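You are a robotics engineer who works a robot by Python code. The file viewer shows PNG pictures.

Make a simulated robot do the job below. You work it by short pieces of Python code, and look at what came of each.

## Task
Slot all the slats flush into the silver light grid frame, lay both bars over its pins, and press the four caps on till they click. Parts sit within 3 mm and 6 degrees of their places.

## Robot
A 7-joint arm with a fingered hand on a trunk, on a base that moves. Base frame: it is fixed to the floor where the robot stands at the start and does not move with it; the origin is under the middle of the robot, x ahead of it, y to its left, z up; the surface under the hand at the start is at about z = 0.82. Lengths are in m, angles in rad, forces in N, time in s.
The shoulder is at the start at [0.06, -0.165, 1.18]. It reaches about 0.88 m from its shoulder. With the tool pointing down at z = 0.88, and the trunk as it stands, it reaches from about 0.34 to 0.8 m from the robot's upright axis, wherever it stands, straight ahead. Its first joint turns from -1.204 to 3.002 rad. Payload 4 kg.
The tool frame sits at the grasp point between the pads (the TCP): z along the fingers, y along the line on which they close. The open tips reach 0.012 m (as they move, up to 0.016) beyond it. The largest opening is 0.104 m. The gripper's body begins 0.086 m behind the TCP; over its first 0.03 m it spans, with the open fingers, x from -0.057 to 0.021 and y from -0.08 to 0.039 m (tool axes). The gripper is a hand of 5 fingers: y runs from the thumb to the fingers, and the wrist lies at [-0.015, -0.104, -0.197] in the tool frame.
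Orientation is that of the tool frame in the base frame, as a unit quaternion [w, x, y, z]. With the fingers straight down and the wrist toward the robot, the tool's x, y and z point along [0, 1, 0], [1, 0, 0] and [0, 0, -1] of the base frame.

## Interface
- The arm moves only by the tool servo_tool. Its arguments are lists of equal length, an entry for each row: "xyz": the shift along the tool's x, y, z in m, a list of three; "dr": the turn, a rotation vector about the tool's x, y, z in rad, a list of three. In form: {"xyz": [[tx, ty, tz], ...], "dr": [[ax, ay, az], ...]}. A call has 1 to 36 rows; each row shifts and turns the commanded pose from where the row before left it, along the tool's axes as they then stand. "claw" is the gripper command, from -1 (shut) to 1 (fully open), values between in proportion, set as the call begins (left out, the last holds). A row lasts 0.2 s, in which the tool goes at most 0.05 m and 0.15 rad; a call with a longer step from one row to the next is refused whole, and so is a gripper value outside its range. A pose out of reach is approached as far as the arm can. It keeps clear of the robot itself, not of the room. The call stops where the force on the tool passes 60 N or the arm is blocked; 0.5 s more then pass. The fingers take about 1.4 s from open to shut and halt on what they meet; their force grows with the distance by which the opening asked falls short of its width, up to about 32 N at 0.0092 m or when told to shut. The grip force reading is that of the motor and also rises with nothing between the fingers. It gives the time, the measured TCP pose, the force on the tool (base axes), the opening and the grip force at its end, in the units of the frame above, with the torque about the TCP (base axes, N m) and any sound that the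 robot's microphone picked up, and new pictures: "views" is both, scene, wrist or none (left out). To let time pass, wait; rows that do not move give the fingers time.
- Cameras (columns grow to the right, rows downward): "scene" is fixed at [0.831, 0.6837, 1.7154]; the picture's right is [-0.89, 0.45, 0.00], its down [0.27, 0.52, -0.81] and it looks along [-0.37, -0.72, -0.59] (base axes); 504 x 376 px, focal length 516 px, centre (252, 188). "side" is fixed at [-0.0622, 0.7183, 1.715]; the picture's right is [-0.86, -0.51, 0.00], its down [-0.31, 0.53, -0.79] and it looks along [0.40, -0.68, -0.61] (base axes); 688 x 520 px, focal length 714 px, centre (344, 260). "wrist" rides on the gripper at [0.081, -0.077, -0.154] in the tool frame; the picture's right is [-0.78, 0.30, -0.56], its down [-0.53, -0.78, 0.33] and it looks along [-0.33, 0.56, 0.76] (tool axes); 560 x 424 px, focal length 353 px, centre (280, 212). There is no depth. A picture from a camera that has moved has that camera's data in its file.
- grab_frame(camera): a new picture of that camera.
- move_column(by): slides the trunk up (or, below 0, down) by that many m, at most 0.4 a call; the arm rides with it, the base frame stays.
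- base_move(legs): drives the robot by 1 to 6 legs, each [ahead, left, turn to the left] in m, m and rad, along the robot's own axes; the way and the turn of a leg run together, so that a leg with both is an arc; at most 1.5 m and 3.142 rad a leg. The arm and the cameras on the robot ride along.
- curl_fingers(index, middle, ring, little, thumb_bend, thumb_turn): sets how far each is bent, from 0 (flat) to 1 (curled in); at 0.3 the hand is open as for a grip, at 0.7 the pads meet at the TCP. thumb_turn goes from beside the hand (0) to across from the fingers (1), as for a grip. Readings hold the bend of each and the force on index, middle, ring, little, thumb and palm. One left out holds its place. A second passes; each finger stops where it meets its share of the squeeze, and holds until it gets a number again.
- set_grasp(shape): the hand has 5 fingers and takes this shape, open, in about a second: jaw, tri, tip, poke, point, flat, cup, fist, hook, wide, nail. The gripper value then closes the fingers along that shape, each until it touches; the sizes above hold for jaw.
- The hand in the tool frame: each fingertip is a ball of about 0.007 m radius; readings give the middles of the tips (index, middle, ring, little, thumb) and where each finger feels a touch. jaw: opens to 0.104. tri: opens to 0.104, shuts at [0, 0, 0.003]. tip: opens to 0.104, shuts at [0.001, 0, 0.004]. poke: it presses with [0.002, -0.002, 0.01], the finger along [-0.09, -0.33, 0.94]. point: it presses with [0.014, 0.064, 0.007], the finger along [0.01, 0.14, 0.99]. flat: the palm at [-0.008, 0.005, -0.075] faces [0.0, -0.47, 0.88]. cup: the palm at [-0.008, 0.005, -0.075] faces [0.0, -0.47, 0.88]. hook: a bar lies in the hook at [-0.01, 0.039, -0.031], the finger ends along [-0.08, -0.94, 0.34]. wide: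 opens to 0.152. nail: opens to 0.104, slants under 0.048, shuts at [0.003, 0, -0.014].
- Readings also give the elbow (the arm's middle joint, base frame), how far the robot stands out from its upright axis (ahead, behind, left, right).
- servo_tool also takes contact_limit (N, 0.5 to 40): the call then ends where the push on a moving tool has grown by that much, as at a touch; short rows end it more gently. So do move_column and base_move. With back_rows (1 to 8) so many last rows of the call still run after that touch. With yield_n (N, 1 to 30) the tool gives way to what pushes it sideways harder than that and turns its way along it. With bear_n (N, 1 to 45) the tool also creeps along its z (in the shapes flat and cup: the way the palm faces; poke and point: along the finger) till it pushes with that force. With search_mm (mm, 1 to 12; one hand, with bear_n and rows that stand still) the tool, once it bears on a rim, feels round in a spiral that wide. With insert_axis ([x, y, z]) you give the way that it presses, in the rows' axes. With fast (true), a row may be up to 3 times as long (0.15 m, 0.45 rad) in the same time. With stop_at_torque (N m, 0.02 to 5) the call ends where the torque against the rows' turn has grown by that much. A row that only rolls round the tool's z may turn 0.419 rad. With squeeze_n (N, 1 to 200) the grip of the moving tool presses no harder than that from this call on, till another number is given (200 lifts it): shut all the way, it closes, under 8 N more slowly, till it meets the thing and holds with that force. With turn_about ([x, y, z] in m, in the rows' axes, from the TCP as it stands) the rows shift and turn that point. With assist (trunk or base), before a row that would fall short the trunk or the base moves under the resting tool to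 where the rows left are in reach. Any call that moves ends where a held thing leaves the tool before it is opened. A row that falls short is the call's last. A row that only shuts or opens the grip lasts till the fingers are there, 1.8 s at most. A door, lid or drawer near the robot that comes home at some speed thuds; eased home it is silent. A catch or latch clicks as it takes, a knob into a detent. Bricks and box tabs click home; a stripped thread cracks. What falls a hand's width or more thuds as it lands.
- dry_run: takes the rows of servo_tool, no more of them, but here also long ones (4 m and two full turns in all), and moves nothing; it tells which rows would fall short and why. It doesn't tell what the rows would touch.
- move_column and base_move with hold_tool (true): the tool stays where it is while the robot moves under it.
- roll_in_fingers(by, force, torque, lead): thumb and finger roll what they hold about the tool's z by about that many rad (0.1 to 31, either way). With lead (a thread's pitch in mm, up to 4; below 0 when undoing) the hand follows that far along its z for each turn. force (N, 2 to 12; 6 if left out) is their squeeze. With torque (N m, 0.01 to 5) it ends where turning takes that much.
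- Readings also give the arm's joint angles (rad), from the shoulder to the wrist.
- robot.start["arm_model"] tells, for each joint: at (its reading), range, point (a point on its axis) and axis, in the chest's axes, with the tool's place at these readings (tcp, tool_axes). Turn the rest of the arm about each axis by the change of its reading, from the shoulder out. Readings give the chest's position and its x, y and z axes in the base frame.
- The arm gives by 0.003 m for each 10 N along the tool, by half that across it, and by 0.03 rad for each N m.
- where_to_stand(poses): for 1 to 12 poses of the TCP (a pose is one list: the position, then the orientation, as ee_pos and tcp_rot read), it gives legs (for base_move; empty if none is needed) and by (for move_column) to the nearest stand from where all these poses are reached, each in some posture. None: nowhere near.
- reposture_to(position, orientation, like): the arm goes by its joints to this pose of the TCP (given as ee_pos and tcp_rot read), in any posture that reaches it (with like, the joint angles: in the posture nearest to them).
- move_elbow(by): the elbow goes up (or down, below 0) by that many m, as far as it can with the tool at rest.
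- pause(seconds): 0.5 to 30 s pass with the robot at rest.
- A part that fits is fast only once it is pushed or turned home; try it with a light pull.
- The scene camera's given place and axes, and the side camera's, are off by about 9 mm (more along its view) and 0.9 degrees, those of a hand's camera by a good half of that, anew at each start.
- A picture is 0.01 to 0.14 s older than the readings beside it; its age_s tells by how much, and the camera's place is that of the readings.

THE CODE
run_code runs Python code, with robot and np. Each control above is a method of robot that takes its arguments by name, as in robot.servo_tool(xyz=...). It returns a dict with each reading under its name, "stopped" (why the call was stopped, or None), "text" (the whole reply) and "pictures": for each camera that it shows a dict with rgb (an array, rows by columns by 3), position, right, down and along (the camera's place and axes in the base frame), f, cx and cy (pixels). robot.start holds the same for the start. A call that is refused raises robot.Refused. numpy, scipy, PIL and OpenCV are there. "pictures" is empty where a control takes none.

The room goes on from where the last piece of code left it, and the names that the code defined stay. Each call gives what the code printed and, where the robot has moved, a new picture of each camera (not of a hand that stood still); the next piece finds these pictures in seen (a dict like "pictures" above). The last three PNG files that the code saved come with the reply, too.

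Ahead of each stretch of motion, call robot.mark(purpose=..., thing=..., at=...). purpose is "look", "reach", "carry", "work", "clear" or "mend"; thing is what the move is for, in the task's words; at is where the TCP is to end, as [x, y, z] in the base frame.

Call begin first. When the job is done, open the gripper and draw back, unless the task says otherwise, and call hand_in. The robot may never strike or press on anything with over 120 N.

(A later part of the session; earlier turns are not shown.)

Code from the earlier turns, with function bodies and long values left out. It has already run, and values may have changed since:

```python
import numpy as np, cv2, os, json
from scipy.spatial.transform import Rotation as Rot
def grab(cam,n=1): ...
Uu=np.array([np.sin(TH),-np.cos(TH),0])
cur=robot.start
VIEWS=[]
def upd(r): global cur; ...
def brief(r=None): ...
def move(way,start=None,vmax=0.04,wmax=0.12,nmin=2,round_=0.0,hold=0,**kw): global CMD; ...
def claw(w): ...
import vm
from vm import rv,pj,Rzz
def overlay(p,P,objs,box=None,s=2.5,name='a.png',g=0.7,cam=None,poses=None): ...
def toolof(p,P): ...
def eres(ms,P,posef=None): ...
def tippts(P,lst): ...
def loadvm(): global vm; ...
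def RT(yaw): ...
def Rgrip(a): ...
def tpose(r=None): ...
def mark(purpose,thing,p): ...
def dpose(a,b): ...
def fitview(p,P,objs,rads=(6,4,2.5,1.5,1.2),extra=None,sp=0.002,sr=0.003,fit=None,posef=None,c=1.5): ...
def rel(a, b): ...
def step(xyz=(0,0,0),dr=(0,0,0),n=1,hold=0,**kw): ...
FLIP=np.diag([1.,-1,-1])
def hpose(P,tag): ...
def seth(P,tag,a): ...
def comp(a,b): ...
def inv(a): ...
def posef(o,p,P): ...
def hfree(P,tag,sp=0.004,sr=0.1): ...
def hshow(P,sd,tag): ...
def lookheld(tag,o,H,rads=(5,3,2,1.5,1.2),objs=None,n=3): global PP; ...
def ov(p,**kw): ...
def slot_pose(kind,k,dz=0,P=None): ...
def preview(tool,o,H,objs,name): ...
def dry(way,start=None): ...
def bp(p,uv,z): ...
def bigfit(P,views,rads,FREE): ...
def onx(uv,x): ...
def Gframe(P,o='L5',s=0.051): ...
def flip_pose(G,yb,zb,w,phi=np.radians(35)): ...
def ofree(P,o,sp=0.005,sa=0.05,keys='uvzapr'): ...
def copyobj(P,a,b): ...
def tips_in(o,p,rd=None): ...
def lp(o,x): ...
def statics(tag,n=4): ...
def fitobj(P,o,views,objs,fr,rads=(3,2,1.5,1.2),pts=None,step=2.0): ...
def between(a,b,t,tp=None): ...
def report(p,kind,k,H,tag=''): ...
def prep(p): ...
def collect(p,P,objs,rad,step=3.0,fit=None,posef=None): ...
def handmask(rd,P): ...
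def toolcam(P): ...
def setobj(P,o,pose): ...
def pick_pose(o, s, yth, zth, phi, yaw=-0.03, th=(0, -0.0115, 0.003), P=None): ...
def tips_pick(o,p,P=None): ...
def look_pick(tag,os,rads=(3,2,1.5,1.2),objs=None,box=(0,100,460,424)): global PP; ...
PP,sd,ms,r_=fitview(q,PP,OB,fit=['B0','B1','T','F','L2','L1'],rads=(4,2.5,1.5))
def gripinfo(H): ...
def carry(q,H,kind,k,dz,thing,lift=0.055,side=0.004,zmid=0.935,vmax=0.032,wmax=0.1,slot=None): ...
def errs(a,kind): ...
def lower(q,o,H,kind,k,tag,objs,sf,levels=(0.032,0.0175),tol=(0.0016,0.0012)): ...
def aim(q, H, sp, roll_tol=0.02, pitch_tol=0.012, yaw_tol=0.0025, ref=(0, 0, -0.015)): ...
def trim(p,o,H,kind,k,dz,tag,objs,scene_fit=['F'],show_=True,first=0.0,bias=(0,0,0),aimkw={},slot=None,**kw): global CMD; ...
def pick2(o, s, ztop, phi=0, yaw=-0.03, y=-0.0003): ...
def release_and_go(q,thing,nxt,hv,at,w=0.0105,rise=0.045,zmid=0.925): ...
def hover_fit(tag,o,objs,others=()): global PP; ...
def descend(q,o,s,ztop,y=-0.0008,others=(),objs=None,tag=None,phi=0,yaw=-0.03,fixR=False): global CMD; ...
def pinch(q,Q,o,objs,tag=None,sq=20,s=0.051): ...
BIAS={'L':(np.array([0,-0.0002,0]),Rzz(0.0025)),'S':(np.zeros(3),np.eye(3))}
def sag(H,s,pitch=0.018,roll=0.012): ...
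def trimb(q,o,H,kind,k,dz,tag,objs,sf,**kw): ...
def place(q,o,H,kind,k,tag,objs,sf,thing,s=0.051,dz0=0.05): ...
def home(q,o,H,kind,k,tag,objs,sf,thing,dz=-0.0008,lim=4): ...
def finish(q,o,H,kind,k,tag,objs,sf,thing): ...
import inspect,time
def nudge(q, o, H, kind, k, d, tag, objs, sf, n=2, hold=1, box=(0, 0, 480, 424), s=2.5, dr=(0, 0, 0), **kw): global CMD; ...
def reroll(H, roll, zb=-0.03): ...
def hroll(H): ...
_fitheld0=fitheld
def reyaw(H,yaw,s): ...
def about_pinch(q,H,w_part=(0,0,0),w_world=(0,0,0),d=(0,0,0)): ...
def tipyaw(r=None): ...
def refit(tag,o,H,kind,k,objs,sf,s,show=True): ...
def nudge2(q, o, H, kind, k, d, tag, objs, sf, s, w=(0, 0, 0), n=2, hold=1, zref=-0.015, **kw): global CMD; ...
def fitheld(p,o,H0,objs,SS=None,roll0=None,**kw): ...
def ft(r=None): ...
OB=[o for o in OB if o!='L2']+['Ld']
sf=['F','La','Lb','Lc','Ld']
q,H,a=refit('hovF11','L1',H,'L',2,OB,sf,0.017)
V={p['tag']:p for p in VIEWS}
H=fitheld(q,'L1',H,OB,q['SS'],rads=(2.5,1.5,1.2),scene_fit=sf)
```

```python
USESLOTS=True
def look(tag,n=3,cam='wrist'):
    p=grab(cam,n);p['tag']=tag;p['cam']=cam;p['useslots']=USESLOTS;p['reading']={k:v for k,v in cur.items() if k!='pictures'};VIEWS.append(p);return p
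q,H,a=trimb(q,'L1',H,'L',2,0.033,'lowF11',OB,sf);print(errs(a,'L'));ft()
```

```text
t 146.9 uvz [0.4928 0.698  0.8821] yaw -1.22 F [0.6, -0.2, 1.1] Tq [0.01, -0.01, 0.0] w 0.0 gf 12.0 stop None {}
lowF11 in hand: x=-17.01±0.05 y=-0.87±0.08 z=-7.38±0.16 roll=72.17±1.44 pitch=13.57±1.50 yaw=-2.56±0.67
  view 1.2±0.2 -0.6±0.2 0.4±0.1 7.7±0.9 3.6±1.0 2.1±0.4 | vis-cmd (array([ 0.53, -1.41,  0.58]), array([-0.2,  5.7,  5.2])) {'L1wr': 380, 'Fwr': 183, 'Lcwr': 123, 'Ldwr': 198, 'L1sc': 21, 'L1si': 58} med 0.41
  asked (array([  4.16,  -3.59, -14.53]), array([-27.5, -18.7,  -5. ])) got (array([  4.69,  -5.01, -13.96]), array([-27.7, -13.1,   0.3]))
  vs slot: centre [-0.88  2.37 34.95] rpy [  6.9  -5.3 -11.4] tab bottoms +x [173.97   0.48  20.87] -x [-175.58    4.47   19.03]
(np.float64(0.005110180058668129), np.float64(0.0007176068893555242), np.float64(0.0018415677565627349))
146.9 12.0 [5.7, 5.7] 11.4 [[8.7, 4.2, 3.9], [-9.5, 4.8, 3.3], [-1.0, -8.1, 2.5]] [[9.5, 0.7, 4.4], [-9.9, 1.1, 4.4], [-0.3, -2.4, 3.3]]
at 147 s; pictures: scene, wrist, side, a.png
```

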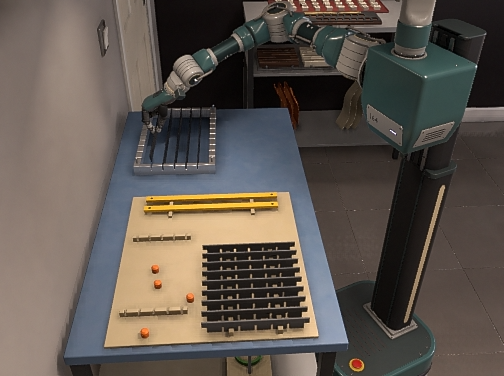

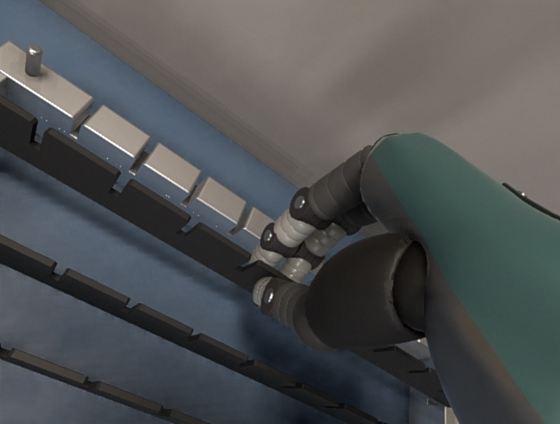

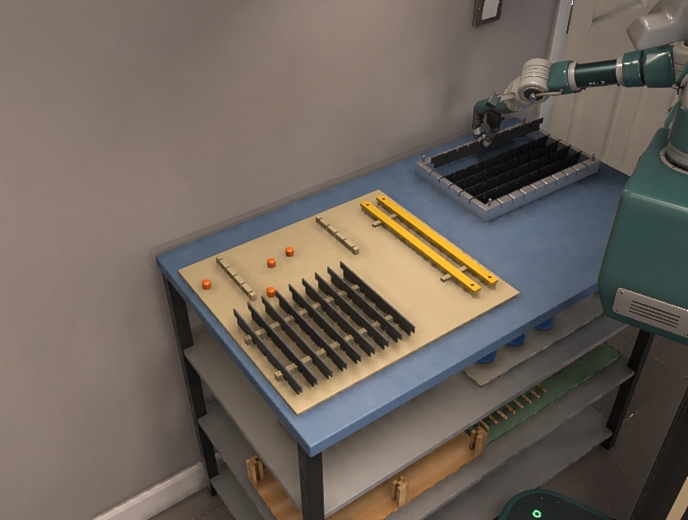

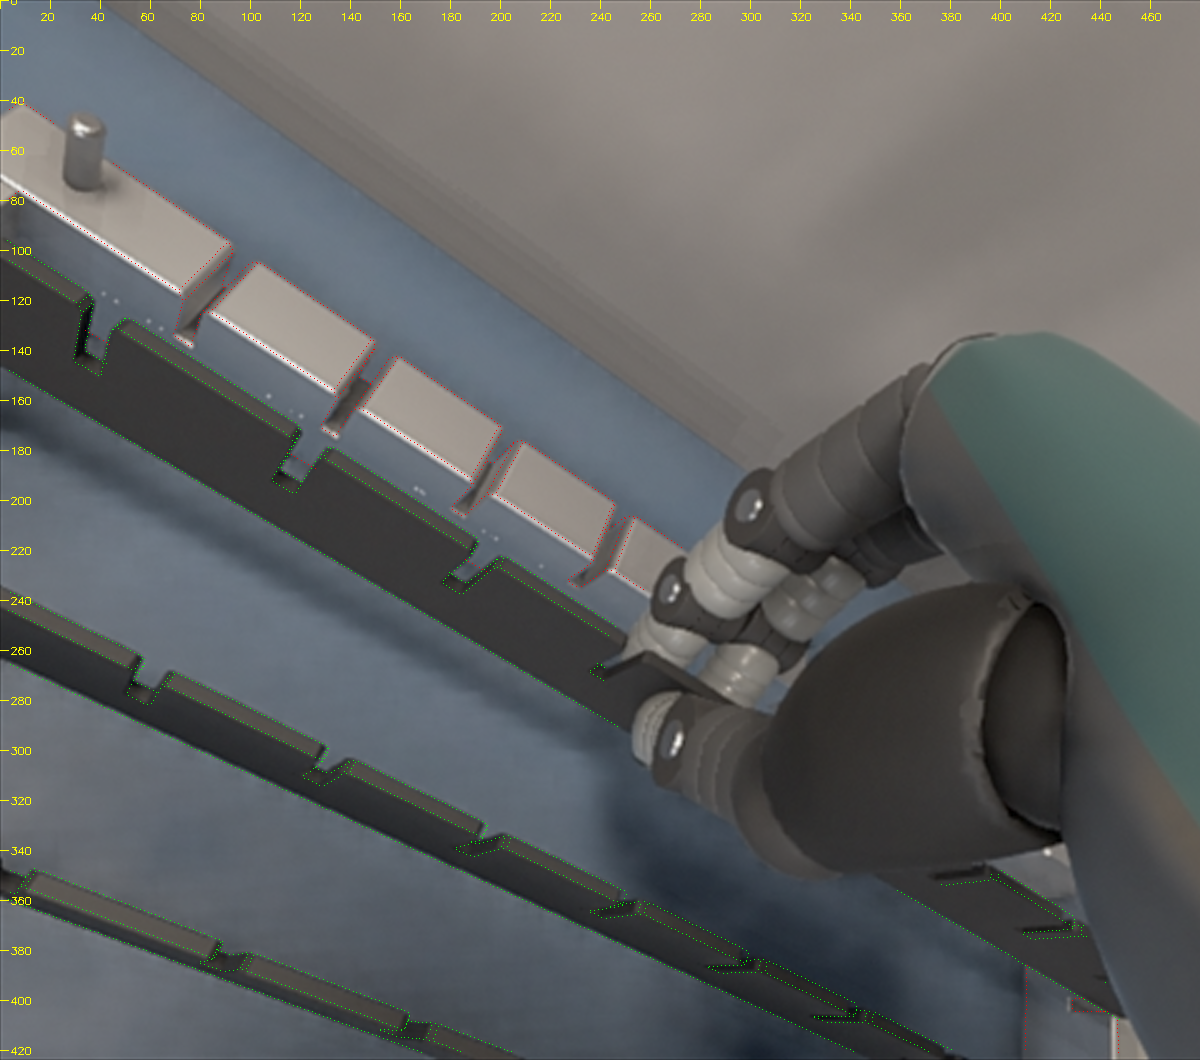

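```python
for H0 in (H,hpose(PP,'hovF11'),sag(H,0.017,-0.015,0)):
    H2=fitheld(q,'L1',H0,OB,q['SS'],rads=(7,5,4,3,2,1.5,1.2),scene_fit=sf);a=report(q,'L',2,H2)
H=H2
ov(q,objs=OB,box=(300,300,480,424),s=6,name='a.png');ov(q['SS']['side'],objs=OB,box=(400,90,620,240),s=5,name='b.png')
```

```text
lowF11 in hand: x=-17.01±0.05 y=-0.87±0.08 z=-7.38±0.16 roll=72.17±1.44 pitch=13.57±1.50 yaw=-2.56±0.67
  view 1.2±0.2 -0.6±0.2 0.4±0.1 7.7±0.9 3.6±1.0 2.1±0.4 | vis-cmd (array([ 0.53, -1.41,  0.58]), array([-0.2,  5.7,  5.2])) {'L1wr': 380, 'Fwr': 183, 'Lcwr': 123, 'Ldwr': 198, 'L1sc': 21, 'L1si': 58} med 0.41
  vs slot: centre [-0.88  2.37 34.95] rpy [  6.9  -5.3 -11.4] tab bottoms +x [173.97   0.48  20.87] -x [-175.58    4.47   19.03]
lowF11 in hand: x=-17.01±0.05 y=-0.87±0.08 z=-7.38±0.16 roll=72.17±1.44 pitch=13.57±1.50 yaw=-2.56±0.67
  view 1.2±0.2 -0.6±0.2 0.4±0.1 7.7±0.9 3.6±1.0 2.1±0.4 | vis-cmd (array([ 0.53, -1.41,  0.58]), array([-0.2,  5.7,  5.2])) {'L1wr': 380, 'Fwr': 183, 'Lcwr': 123, 'Ldwr': 198, 'L1sc': 21, 'L1si': 58} med 0.41
  vs slot: centre [-0.88  2.37 34.95] rpy [  6.9  -5.3 -11.4] tab bottoms +x [173.97   0.48  20.87] -x [-175.58    4.47   19.03]
lowF11 in hand: x=-17.01±0.05 y=-0.87±0.08 z=-7.38±0.16 roll=72.17±1.44 pitch=13.57±1.50 yaw=-2.56±0.67
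  view 1.2±0.2 -0.6±0.2 0.4±0.1 7.7±0.9 3.6±1.0 2.1±0.4 | vis-cmd (array([ 0.53, -1.41,  0.58]), array([-0.2,  5.7,  5.2])) {'L1wr': 380, 'Fwr': 183, 'Lcwr': 123, 'Ldwr': 198, 'L1sc': 21, 'L1si': 58} med 0.41
  vs slot: centre [-0.88  2.37 34.95] rpy [  6.9  -5.3 -11.4] tab bottoms +x [173.97   0.48  20.87] -x [-175.58    4.47   19.03]
at 147 s; pictures: a.png, b.png
```

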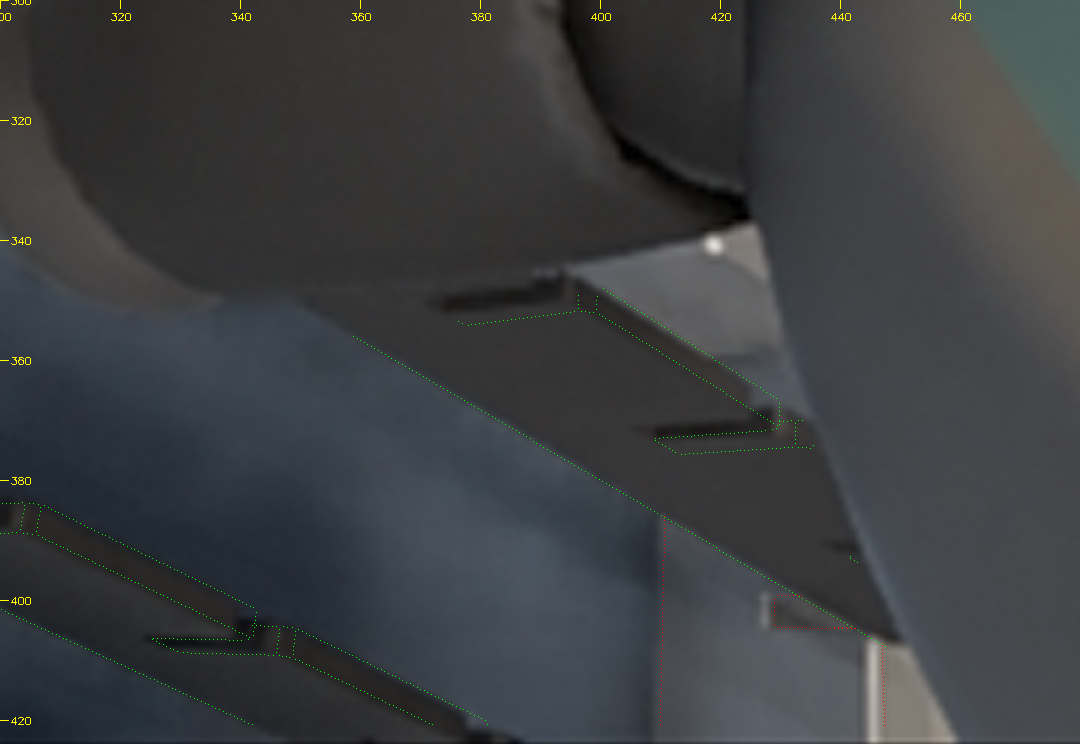

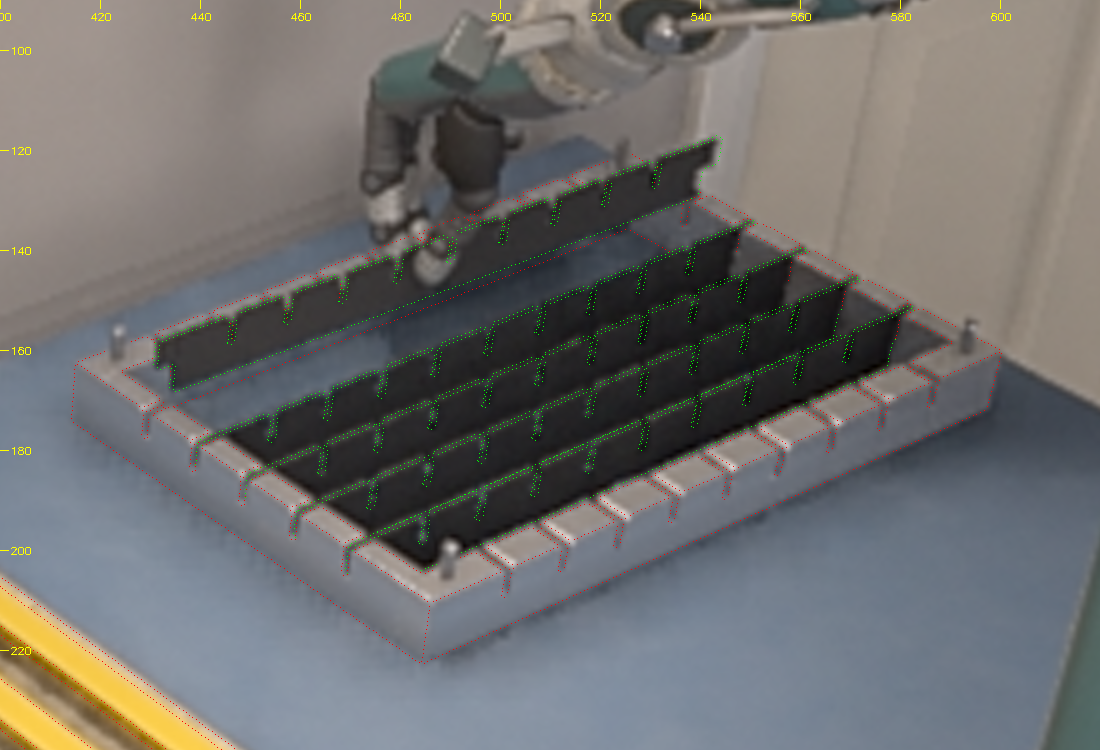

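```python
def hscore(p,o,objs):
    ms=collect(p,PP,objs,1.2,fit=[o],step=1.5,posef=posef);r=eres(ms,PP,posef);st=np.concatenate([m['st'] for m in ms])
    return float(np.sum(np.exp(-0.5*(r/0.45)**2)*np.sqrt(st)))
def slide_plane(H,d1,d2,x1=0.10,x2=-0.10):
    # move two points of the part's mid line along their lines of sight by d1,d2
    c=toolcam(PP)[0];A=H[0]+H[1]@[x1,0,-0.015];B=H[0]+H[1]@[x2,0,-0.015]
    A2=A+d1*(A-c)/np.linalg.norm(A-c);B2=B+d2*(B-c)/np.linalg.norm(B-c)
    e1=(A-B)/np.linalg.norm(A-B);e2=(A2-B2)/np.linalg.norm(A2-B2);R=rv(np.cross(e1,e2))
    return A2+R@(H[0]-A),R@H[1]
def polish(p,o,H,objs,sf,grid=((0,0),(0.001,0.004),(0.002,0.007),(-0.001,-0.004),(0.002,0.002),(-0.002,-0.002)),xs=(0.1,-0.1)):
    res=[]
    for d1,d2 in grid:
        H2=_fitheld0(p,o,slide_plane(H,d1,d2,*xs),objs,p['SS'],rads=(1.5,1.5,1.2,1.2),scene_fit=sf,quiet=True);res.append((hscore(p,o,objs),H2))
    print('  scores',[round(r[0]) for r in res],[round(Rot.from_matrix(r[1][1]@FLIP.T).as_euler('xyz')[1]*1000) for r in res])
    H=max(res,key=lambda r:r[0])[1]
    return _fitheld0(p,o,H,objs,p['SS'],rads=(1.2,),scene_fit=sf)
H=polish(q,'L1',H,OB,sf);a=report(q,'L',2,H);gripinfo(H)
ov(q,objs=OB,box=(300,300,480,424),s=6,name='a.png')
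```

```text
scores [1206, 1408, 1410, 1206, 1206, 1206] [14, 26, 26, 14, 14, 14]
lowF11 in hand: x=-17.07±0.05 y=-0.11±0.11 z=-5.81±0.22 roll=74.64±1.46 pitch=25.65±1.95 yaw=-8.09±0.89
  view 1.1±0.2 -0.5±0.2 0.3±0.1 7.5±0.9 2.6±1.0 2.0±0.4 | vis-cmd (array([ 0.49, -1.41,  0.57]), array([-0.4,  4.7,  5.2])) {'L1wr': 377, 'Fwr': 159, 'Lcwr': 123, 'Ldwr': 199, 'L1sc': 24, 'L1si': 58} med 0.37
  vs slot: centre [-0.92  1.51 33.44] rpy [  9.6 -16.   -5.1] tab bottoms +x [174.08   0.75  21.24] -x [-175.44    2.55   15.65]
  pinch point in part frame (s, side, height) [16.8 -0.9 -9.2]
at 147 s; pictures: a.png
```

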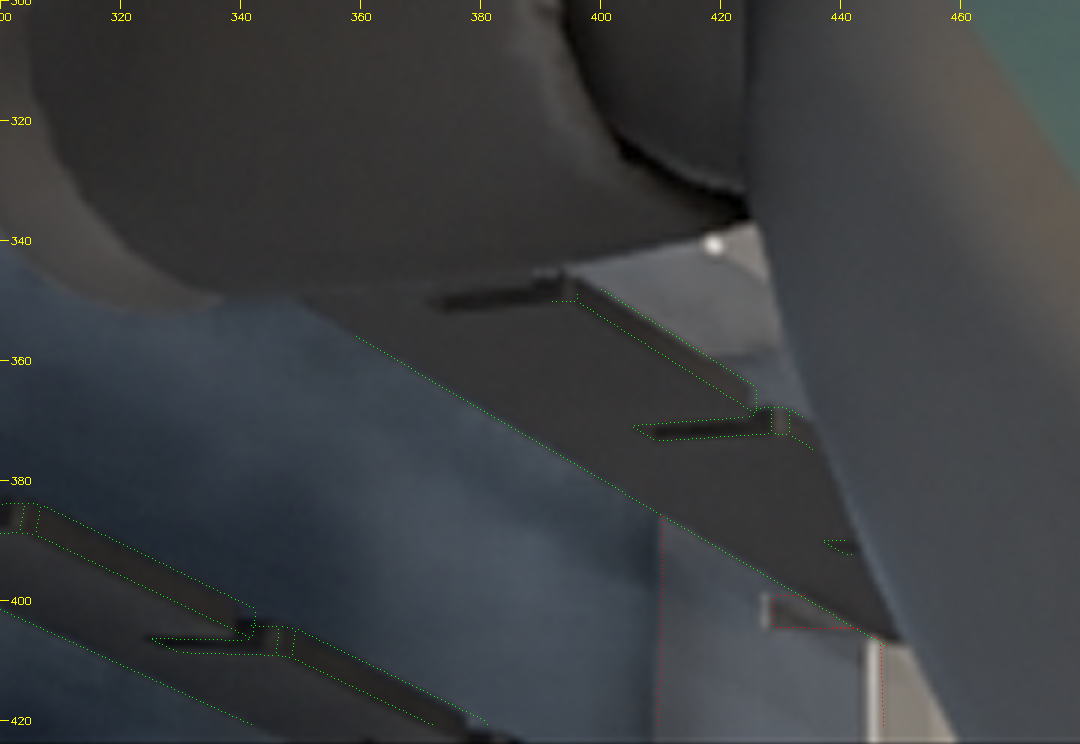

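```python
_fh2=fitheld
def fitheld(p,o,H0,objs,SS=None,**kw):
    quiet=kw.pop('quiet',False)
    H=_fh2(p,o,H0,objs,SS,quiet=True,**kw)
    if quiet or o[0]!='L': return H if quiet else _fitheld0(p,o,H,objs,SS,rads=(1.2,),scene_fit=kw.get('scene_fit'))
    return polish(p,o,H,objs,kw.get('scene_fit'))
BIAS['L']=(np.zeros(3),np.eye(3))
q,H,a=trimb(q,'L1',H,'L',2,0.018,'mouthF11',OB,sf,first=0.02,vmax=0.005,contact_limit=4);print(errs(a,'L'));ft()
```

```text
t 148.6 uvz [0.4929 0.7    0.8661] yaw -1.20 F [-0.1, -0.5, -0.4] Tq [0.02, 0.01, 0.04] w 0.0 gf 11.5 stop None {}
  scores [1529, 1536, 1532, 1532, 1530, 1528] [8, 19, 19, 8, 8, 8]
mouthF11 in hand: x=-16.98±0.05 y=0.06±0.13 z=-6.90±0.27 roll=96.44±1.54 pitch=17.93±2.28 yaw=-5.53±1.05
  view 1.2±0.3 0.6±0.1 0.9±0.1 9.2±0.7 10.9±1.4 4.2±0.5 | vis-cmd (array([ 0.63,  0.28, -0.42]), array([-1.4,  7.3, -2.5])) {'L1wr': 359, 'Fwr': 222, 'Lcwr': 122, 'Ldwr': 216, 'L1sc': 24, 'L1si': 73} med 0.3
  asked (array([ -0.78,   1.58, -15.72]), array([ -0.2, -16. ,   5.1])) got (array([ -0.15,   1.86, -16.14]), array([-1.6, -8.7,  2.6]))
  vs slot: centre [-0.57 -0.5  18.55] rpy [32.8  0.3 -5.6] tab bottoms +x [174.22  -0.99   3.51] -x [-175.35    0.97    3.61]
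(np.float64(0.0009856306603151072), np.float64(0.0005680785210551233), np.float64(-9.52786098272658e-05))
148.6 11.5 [5.8, 5.8] 11.3 [[8.7, 4.2, 3.9], [-9.5, 4.8, 3.3], [-1.0, -8.1, 2.5]] [[9.3, 1.3, 5.1], [-9.3, 1.4, 4.1], [0.7, -1.6, 3.3]]
at 149 s; pictures: scene, wrist, side, a.png
```

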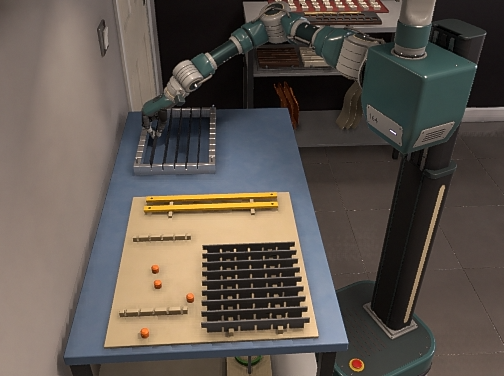

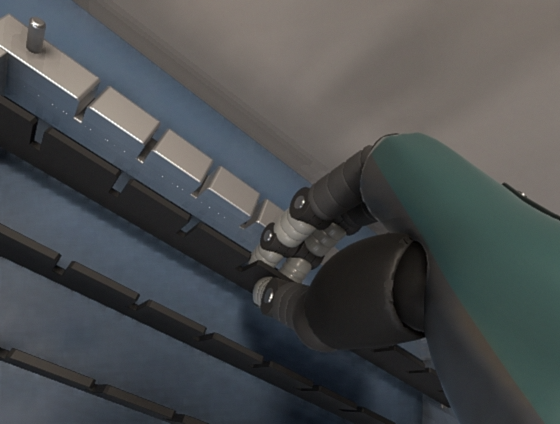

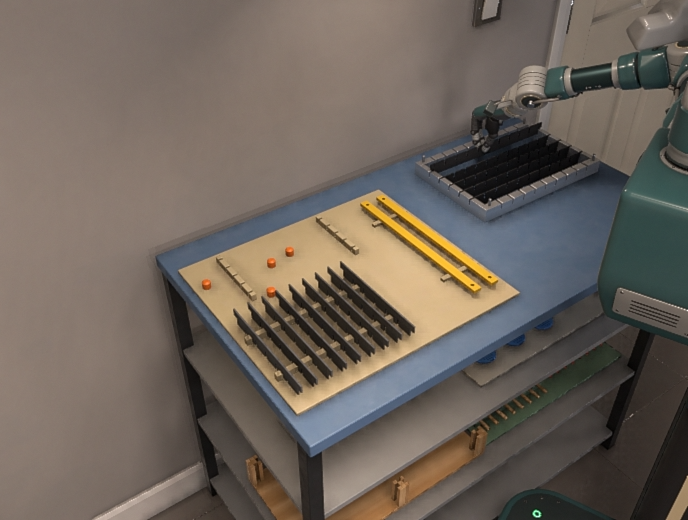

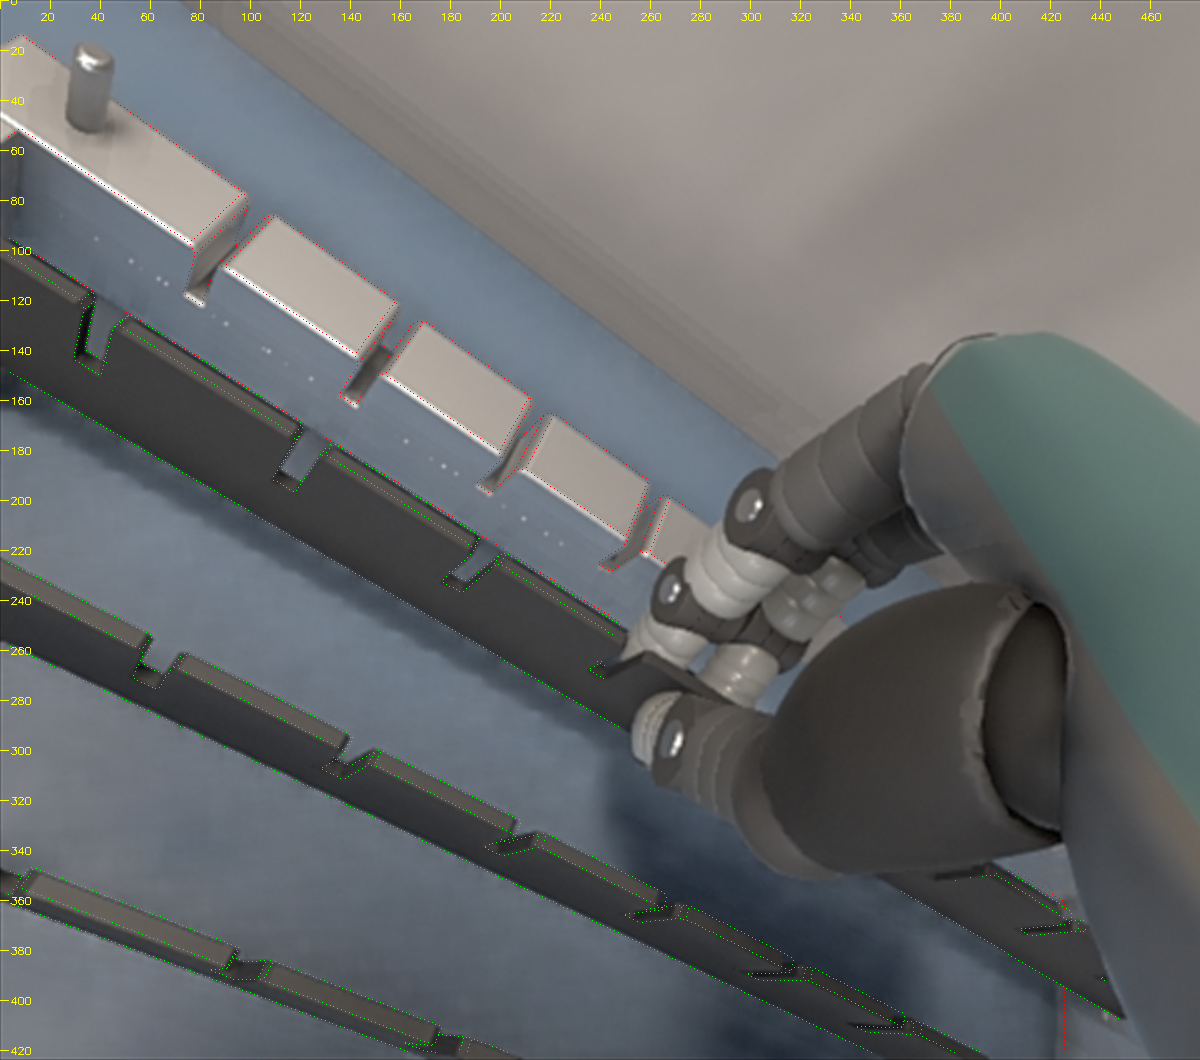

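```python
Hp=hpose(PP,'lowF11');a=report(q,'L',2,Hp)
Hm=between(Hp,H,0.3,0.3);a=report(q,'L',2,Hm)
q,H,a=home(q,'L1',Hm,'L',2,'homeF11',OB,sf,'fifth long slat',lim=5);print(errs(a,'L'));ft()
```

```text
vs slot: centre [-0.67 -0.39 17.45] rpy [11.1 -7.3 -2.5] tab bottoms +x [174.22  -0.67   3.72] -x [-175.34    0.22    1.19]
  vs slot: centre [-0.64 -0.43 17.78] rpy [17.6 -5.  -3.5] tab bottoms +x [174.22  -0.77   3.66] -x [-175.35    0.45    1.91]
t 150.4 uvz [0.4933 0.6974 0.8489] yaw -0.69 F [1.5, -0.7, 0.2] Tq [0.04, -0.01, -0.03] w 0.0 gf 11.9 stop None {}
  scores [1167, 1216, 1218, 1092, 1215, 1098] [18, 23, 23, 12, 23, 12]
homeF11 in hand: x=-16.74±0.05 y=-0.38±0.15 z=-6.52±0.30 roll=67.21±1.48 pitch=23.02±2.55 yaw=-4.78±1.15
  view 2.2±0.2 0.6±0.1 0.1±0.1 8.6±0.7 7.6±1.2 3.3±0.4 | vis-cmd (array([ 0.33, -0.32, -0.15]), array([-2. , -0.7,  4.7])) {'L1wr': 381, 'Fwr': 173, 'Lcwr': 136, 'Ldwr': 223, 'L1sc': 23, 'L1si': 36} med 0.25
  asked (array([ -0.53,  -0.2 , -18.59]), array([-0. , -0. ,  3.5])) got (array([ -0.2 ,  -0.52, -18.74]), array([-2. , -0.7,  8.1]))
  vs slot: centre [-0.09  0.3  -0.59] rpy [ 5.6 -4.2  2.1] tab bottoms +x [174.76   0.76 -14.86] -x [-1.7481e+02  1.0000e-02 -1.6310e+01]
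(np.float64(0.0007586801897669643), np.float64(3.268521869753612e-05), np.float64(0.0014513867892497097))
150.4 11.9 [7.8, 6.2] 11.8 [[10.0, 6.1, 3.3], [-8.4, 5.3, 3.1], [0.0, -6.8, 2.7]] [[10.3, 0.7, 4.2], [-9.2, 0.5, 3.4], [-0.2, -1.3, 2.7]]
at 150 s; pictures: scene, wrist, side, a.png
```

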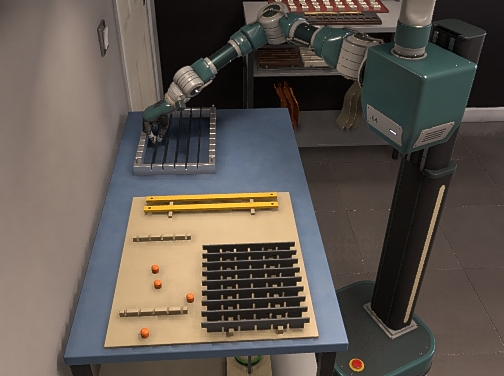

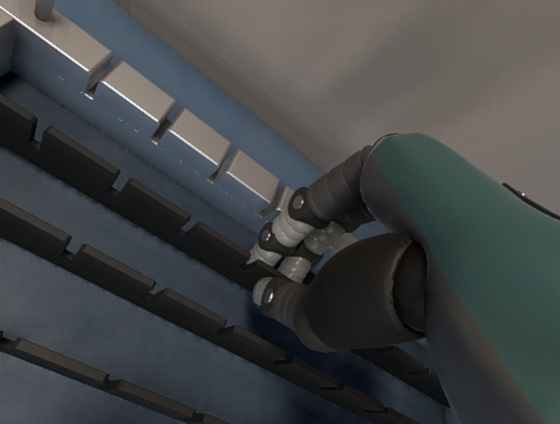

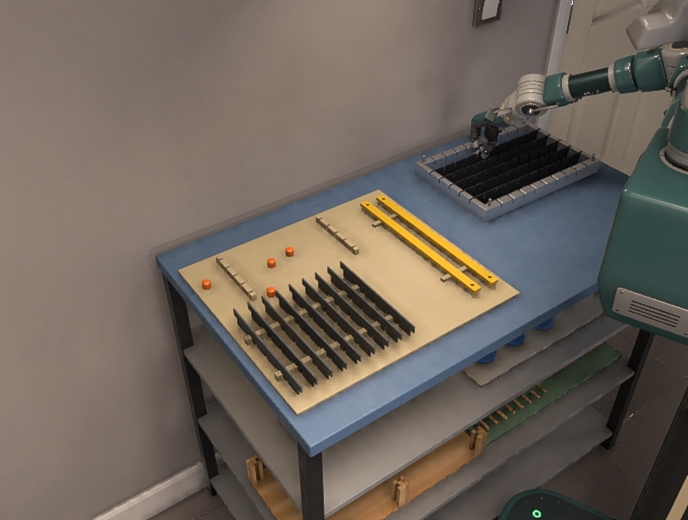

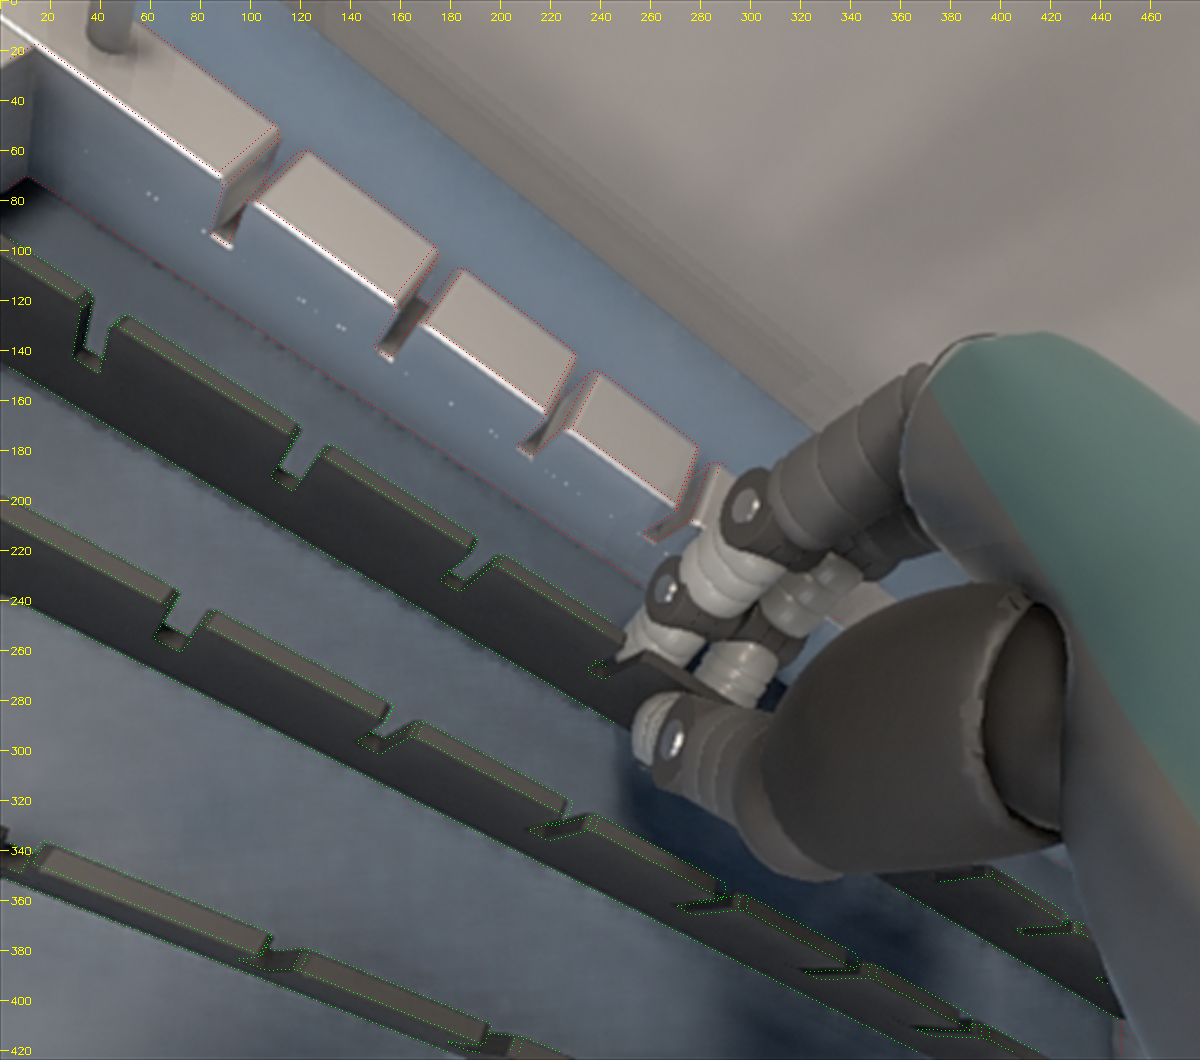

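```python
setobj(PP,'Le',slot_pose('L',2)); OB=[o for o in OB if o!='L1']+['Le'];sf=['F','La','Lb','Lc','Ld','Le']
now=toolof(q,PP);up=(now[0]+[0,-0.004,0.062],now[1])
mark('clear','fifth long slat',up[0]);step(claw=claw(0.0095))
r=move([(now[0]+[0,-0.001,0.02],now[1]),up],start=now,vmax=0.025)
hv=pick2('S8',0.017,0.022,yaw=-0.01)
mark('reach','first short slat',pick2('S8',0.017,-0.006,yaw=-0.01)[0])
d=-0.13*Uu;r=upd(robot.base_move(legs=[[float(d[0]),float(d[1]),0]]));brief();print(r['robot x, y, heading'],r['stopped'])
CMD=(up[0]+[-0.13,0,0],up[1])
print(dry([hv]))
```

```text
t 151.9 uvz [0.4925 0.6976 0.8481] yaw -0.79 F [1.1, -0.7, -0.4] Tq [0.05, 0.0, 0.0] w 0.0086 gf 0.1 stop None {}
t 153.3 uvz [0.4914 0.6966 0.9098] yaw -0.69 F [0.2, 1.1, 0.4] Tq [0.01, 0.04, -0.01] w 0.0087 gf 0.1 stop None {}
t 155.1 uvz [0.3619 0.699  0.9102] yaw -0.60 F [-0.1, -0.4, -0.9] Tq [0.04, 0.03, 0.02] w 0.0087 gf 0.0 stop None {}
[-0.0277, -0.0615, -0.002] None
every row is in reach
at 155 s; pictures: scene, wrist, side
```

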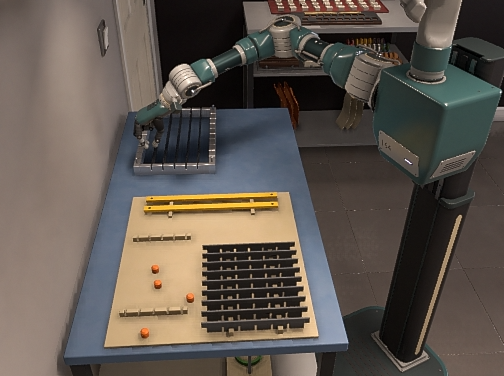

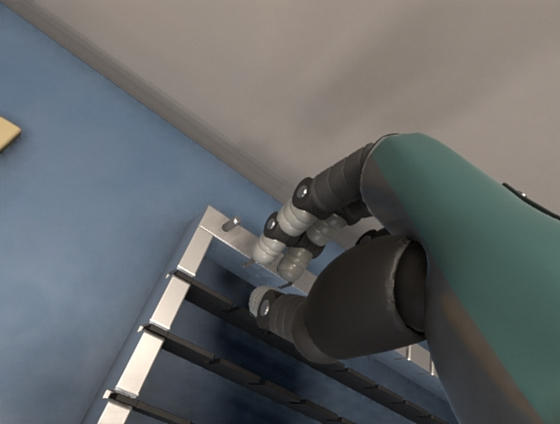

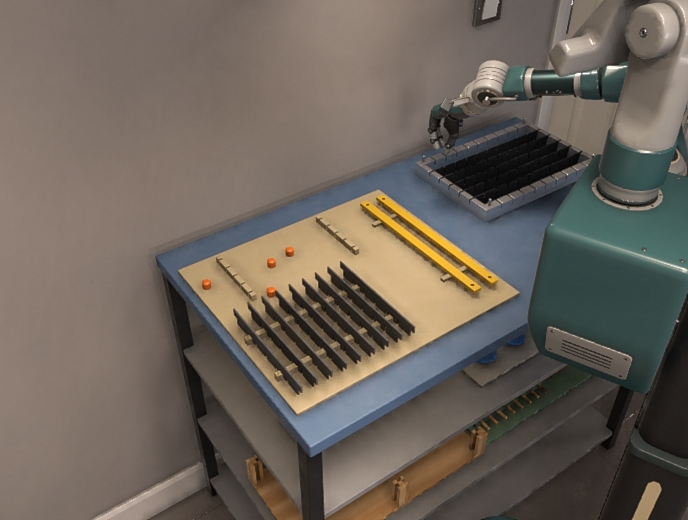

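```python
q=look('afterbase1');PP,sd,ms,r_=fitview(q,PP,OB,rads=(8,6,4,2.5,1.5,1.2),sp=0.004,sr=0.006)
print('vis-cmd',dpose(toolof(q,PP),CMD),np.median(np.abs(r_)),[round(PP[f'afterbase1.{j}']*1000,1) for j in range(6)])
overlay(q,PP,OB,box=(80,180,460,424),s=3.5,name='b.png')
now=toolof(q,PP)
m1=between(now,hv,0.15,0.12);m1=(np.r_[m1[0][:2],0.92],m1[1]);m2=between(now,hv,0.95,0.93);m2=(np.r_[m2[0][:2],0.905],m2[1])
r=move([m1,m2,hv],start=now,round_=1.5,hold=1,claw=claw(0.0115)) if abs(dpose(now,CMD)[0]).max()<8 else None
print(r['joint angles'],r['grip_width'])
q=hover_fit('hovS8','S8',OB,['S7','S6'])
```

```text
vis-cmd (array([-1.26,  3.23,  1.52]), array([-2.4, -9.6, -1.6])) 0.5264377699970648 [-0.4, -0.7, 2.0, 5.3, 1.6, 1.5]
t 158.8 uvz [-0.0286  0.4442  0.8794] yaw -90.05 F [0.1, 0.2, 0.0] Tq [-0.01, 0.01, 0.02] w 0.0107 gf 0.1 stop None {}
[1.682, 0.358, -2.026, 1.737, -1.417, 1.784, 0.169] 0.0107
  S8 moved du -2.03 dv -0.14 dyaw -1.4 n [85]
  S7 moved du -2.17 dv -1.08 dyaw -1.5 n [140]
  S6 moved du -2.13 dv -0.01 dyaw -1.6 n [90]
vis-cmd (array([ 0.91, -2.82, -0.93]), array([-4.5, -3.6, -0.1])) med 0.08
[[23.7 16.4 16.9]
 [ 5.8 15.9 17.4]
 [13.6 -9.6 17.8]]
at 159 s; pictures: scene, wrist, side, b.png, a.png
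```

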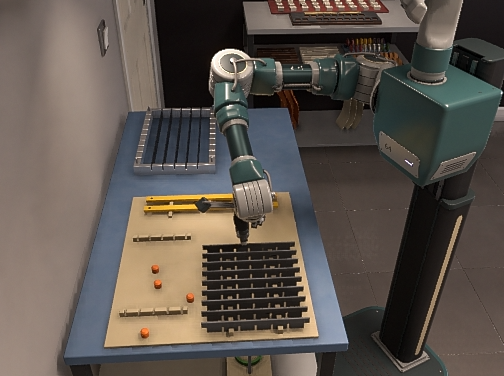

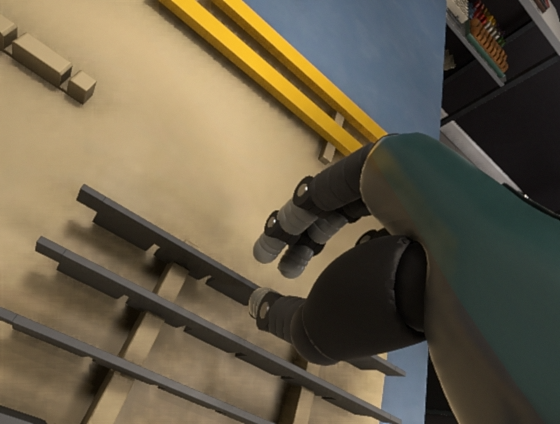

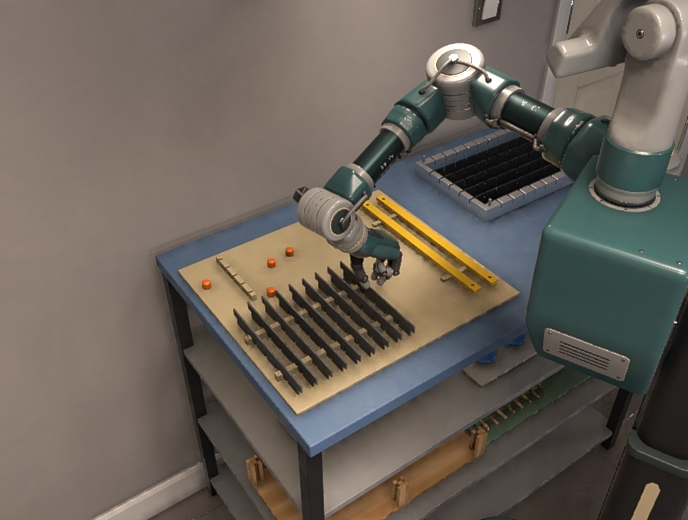

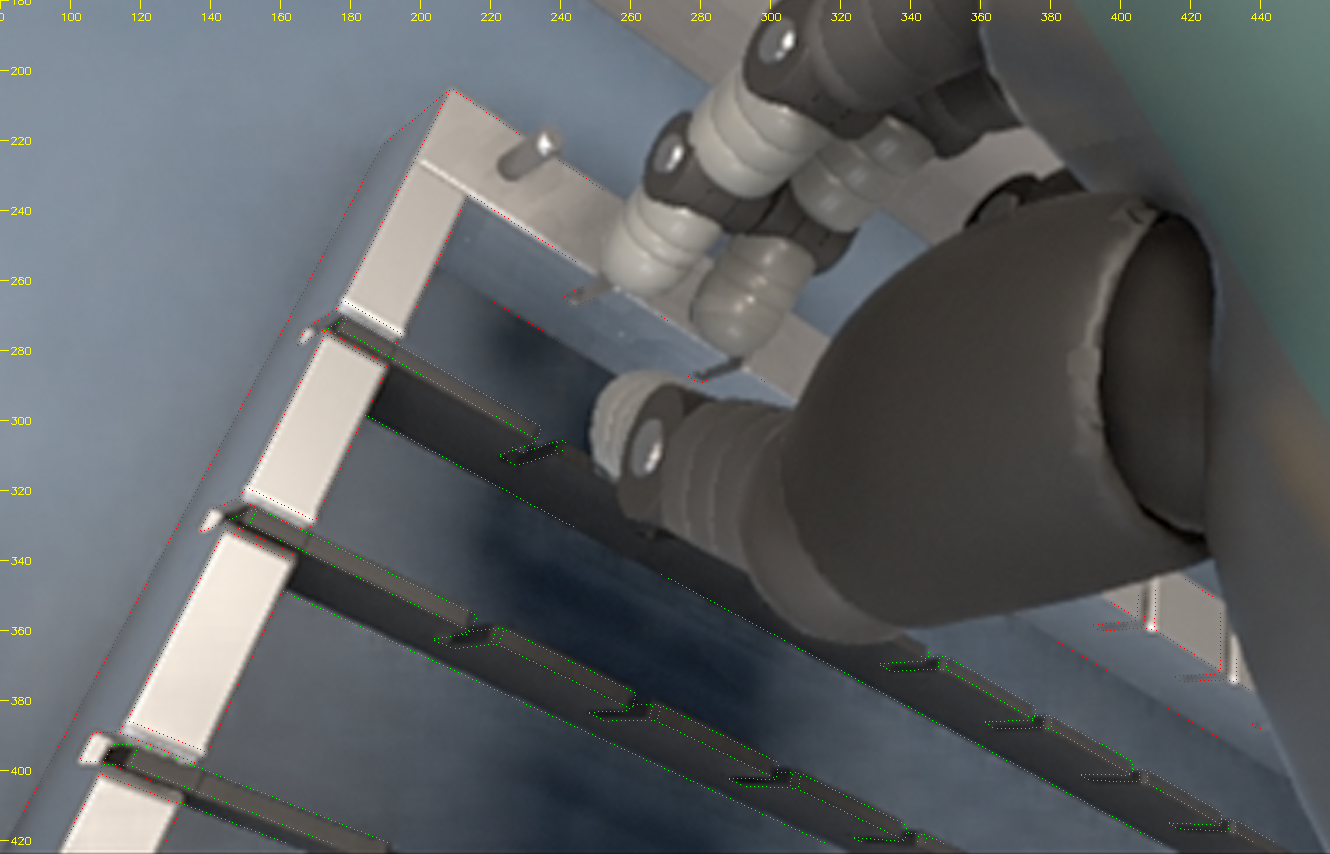

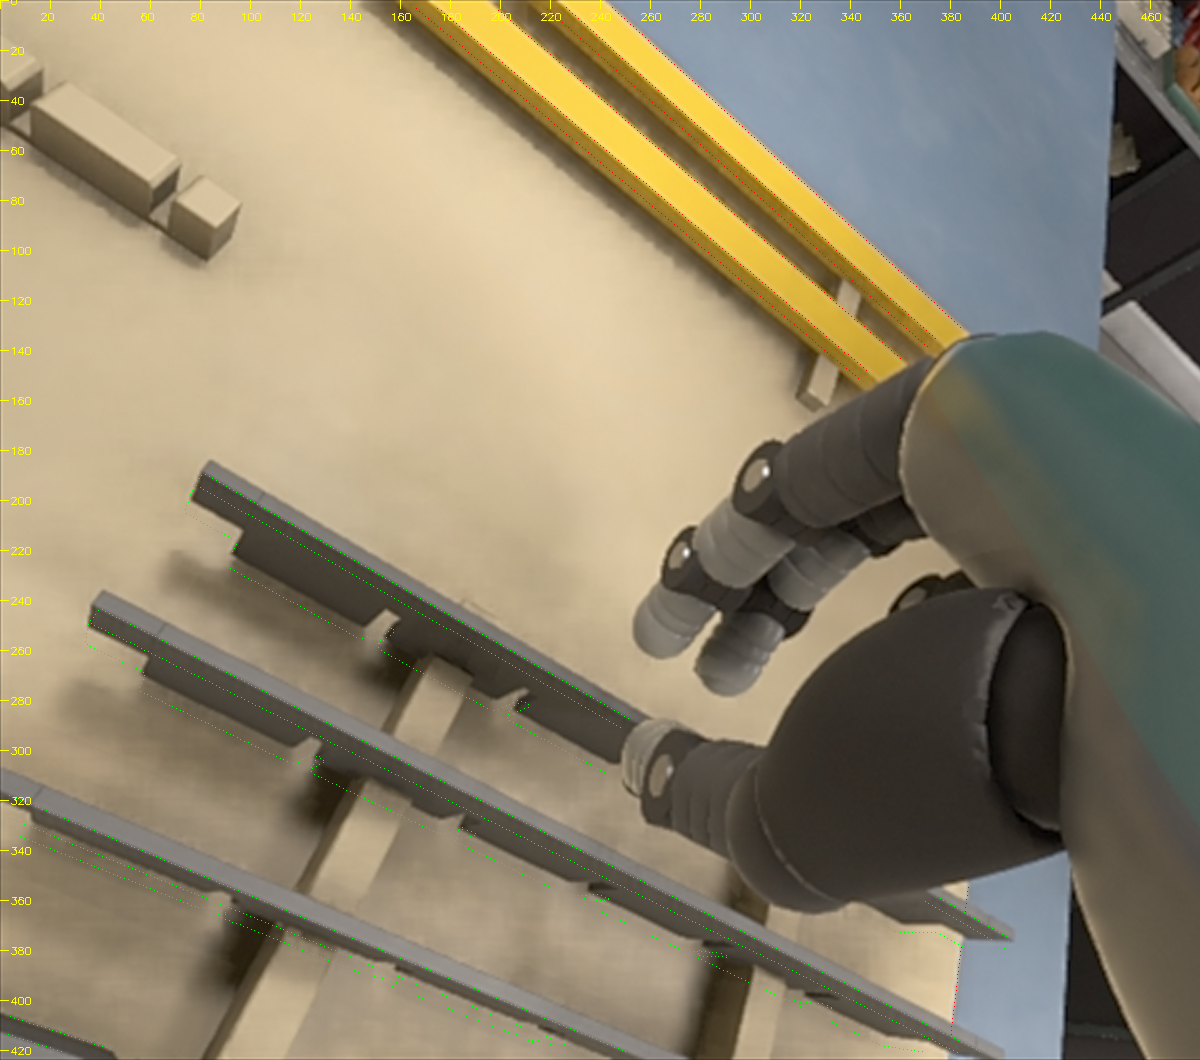

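```python
print({k:round(float(v),4) for k,v in PP.items() if '.' not in k})
print({k:round(float(v),4) for k,v in PP.items() if k[0]=='S' and '.' in k and k[-1] in 'uva'})
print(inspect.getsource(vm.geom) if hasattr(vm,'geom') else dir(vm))
```

```text
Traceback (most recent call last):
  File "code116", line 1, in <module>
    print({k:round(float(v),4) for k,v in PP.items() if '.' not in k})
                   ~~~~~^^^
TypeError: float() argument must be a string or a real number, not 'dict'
at 159 s; pictures: none, as the robot has not moved
```

```python
print({k:(round(float(v),4) if not isinstance(v,dict) else '..') for k,v in PP.items() if '.' not in k})
print({k:round(float(v),4) for k,v in PP.items() if k[0]=='S' and '.' in k and k[-1] in 'uva'})
print(open(vm.__file__).read() if getattr(vm,'__file__',None) else dir(vm))
```

```text
{'t': 0.0027, 'h': 0.0298, 'ht': 0.0146, 'pitch': 0.034, 'LL': 0.3596, 'LB': 0.3384, 'wn': 0.0044, 'cn': 0.0006, 'cnd': 0.0017, 'dn': 0.0155, 'SL': 0.2248, 'SB': 0.2032, 'ws': 0.003, 'cs': 0.001, 'csd': 0.002, 'ds': 0.0149, 'BL': 0.359, 'BW': 0.018, 'BH': 0.005, 'TA': 0.249, 'TB': 0.2196, 'FA': 0.1819, 'FB': 0.1199, 'Fwa': 0.0121, 'Fwb': 0.0178, 'FH': 0.032, 'Fw': 0.0038, 'Fc': 0.0015, 'Fcd': 0.002, 'Fd': 0.015, 'pu': 0.1647, 'pv': 0.1108, 'ph': 0.0162, 'ztray': 0.8292, 'zs': 0.8597, 'zb': 0.8461, '_zof': '..', 'zc': 0.8367, 'fw': -0.0001}
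{'S0.u': -0.2615, 'S0.v': 0.4292, 'S0.a': 1.578, 'S1.u': -0.2325, 'S1.v': 0.4294, 'S1.a': 1.5779, 'S2.u': -0.2033, 'S2.v': 0.4296, 'S2.a': 1.5788, 'S3.u': -0.1743, 'S3.v': 0.4299, 'S3.a': 1.5791, 'S4.u': -0.1452, 'S4.v': 0.43, 'S4.a': 1.5786, 'S5.u': -0.1153, 'S5.v': 0.4301, 'S5.a': 1.5838, 'S6.u': -0.0894, 'S6.v': 0.4304, 'S6.a': 1.5776, 'S7.u': -0.06, 'S7.v': 0.4289, 'S7.a': 1.5773, 'S8.u': -0.0306, 'S8.v': 0.43, 'S8.a': 1.5776}
['Rot', 'Rzz', '__builtins__', '__doc__', '__loader__', '__name__', '__package__', '__spec__', 'chan', 'cv2', 'extrude', 'geo', 'hidden', 'measure', 'ndi', 'notched', 'np', 'opose', 'pj', 'rv', 'samples', 'teeth']
at 159 s; pictures: none, as the robot has not moved
```

```python
for x,du,dv,da in (('S8',-2.03,-0.14,-1.4),('S7',-2.17,-1.08,-1.5),('S6',-2.13,-0.01,-1.6)):
    PP[x+'.u']-=du/1000;PP[x+'.v']-=dv/1000;PP[x+'.a']-=da/1000
print([round(PP[f'hovS8.{j}']*1000,1) for j in range(6)])
```

```text
[-0.6, -1.7, 0.4, -0.2, 1.1, -0.9]
at 159 s; pictures: none, as the robot has not moved
```

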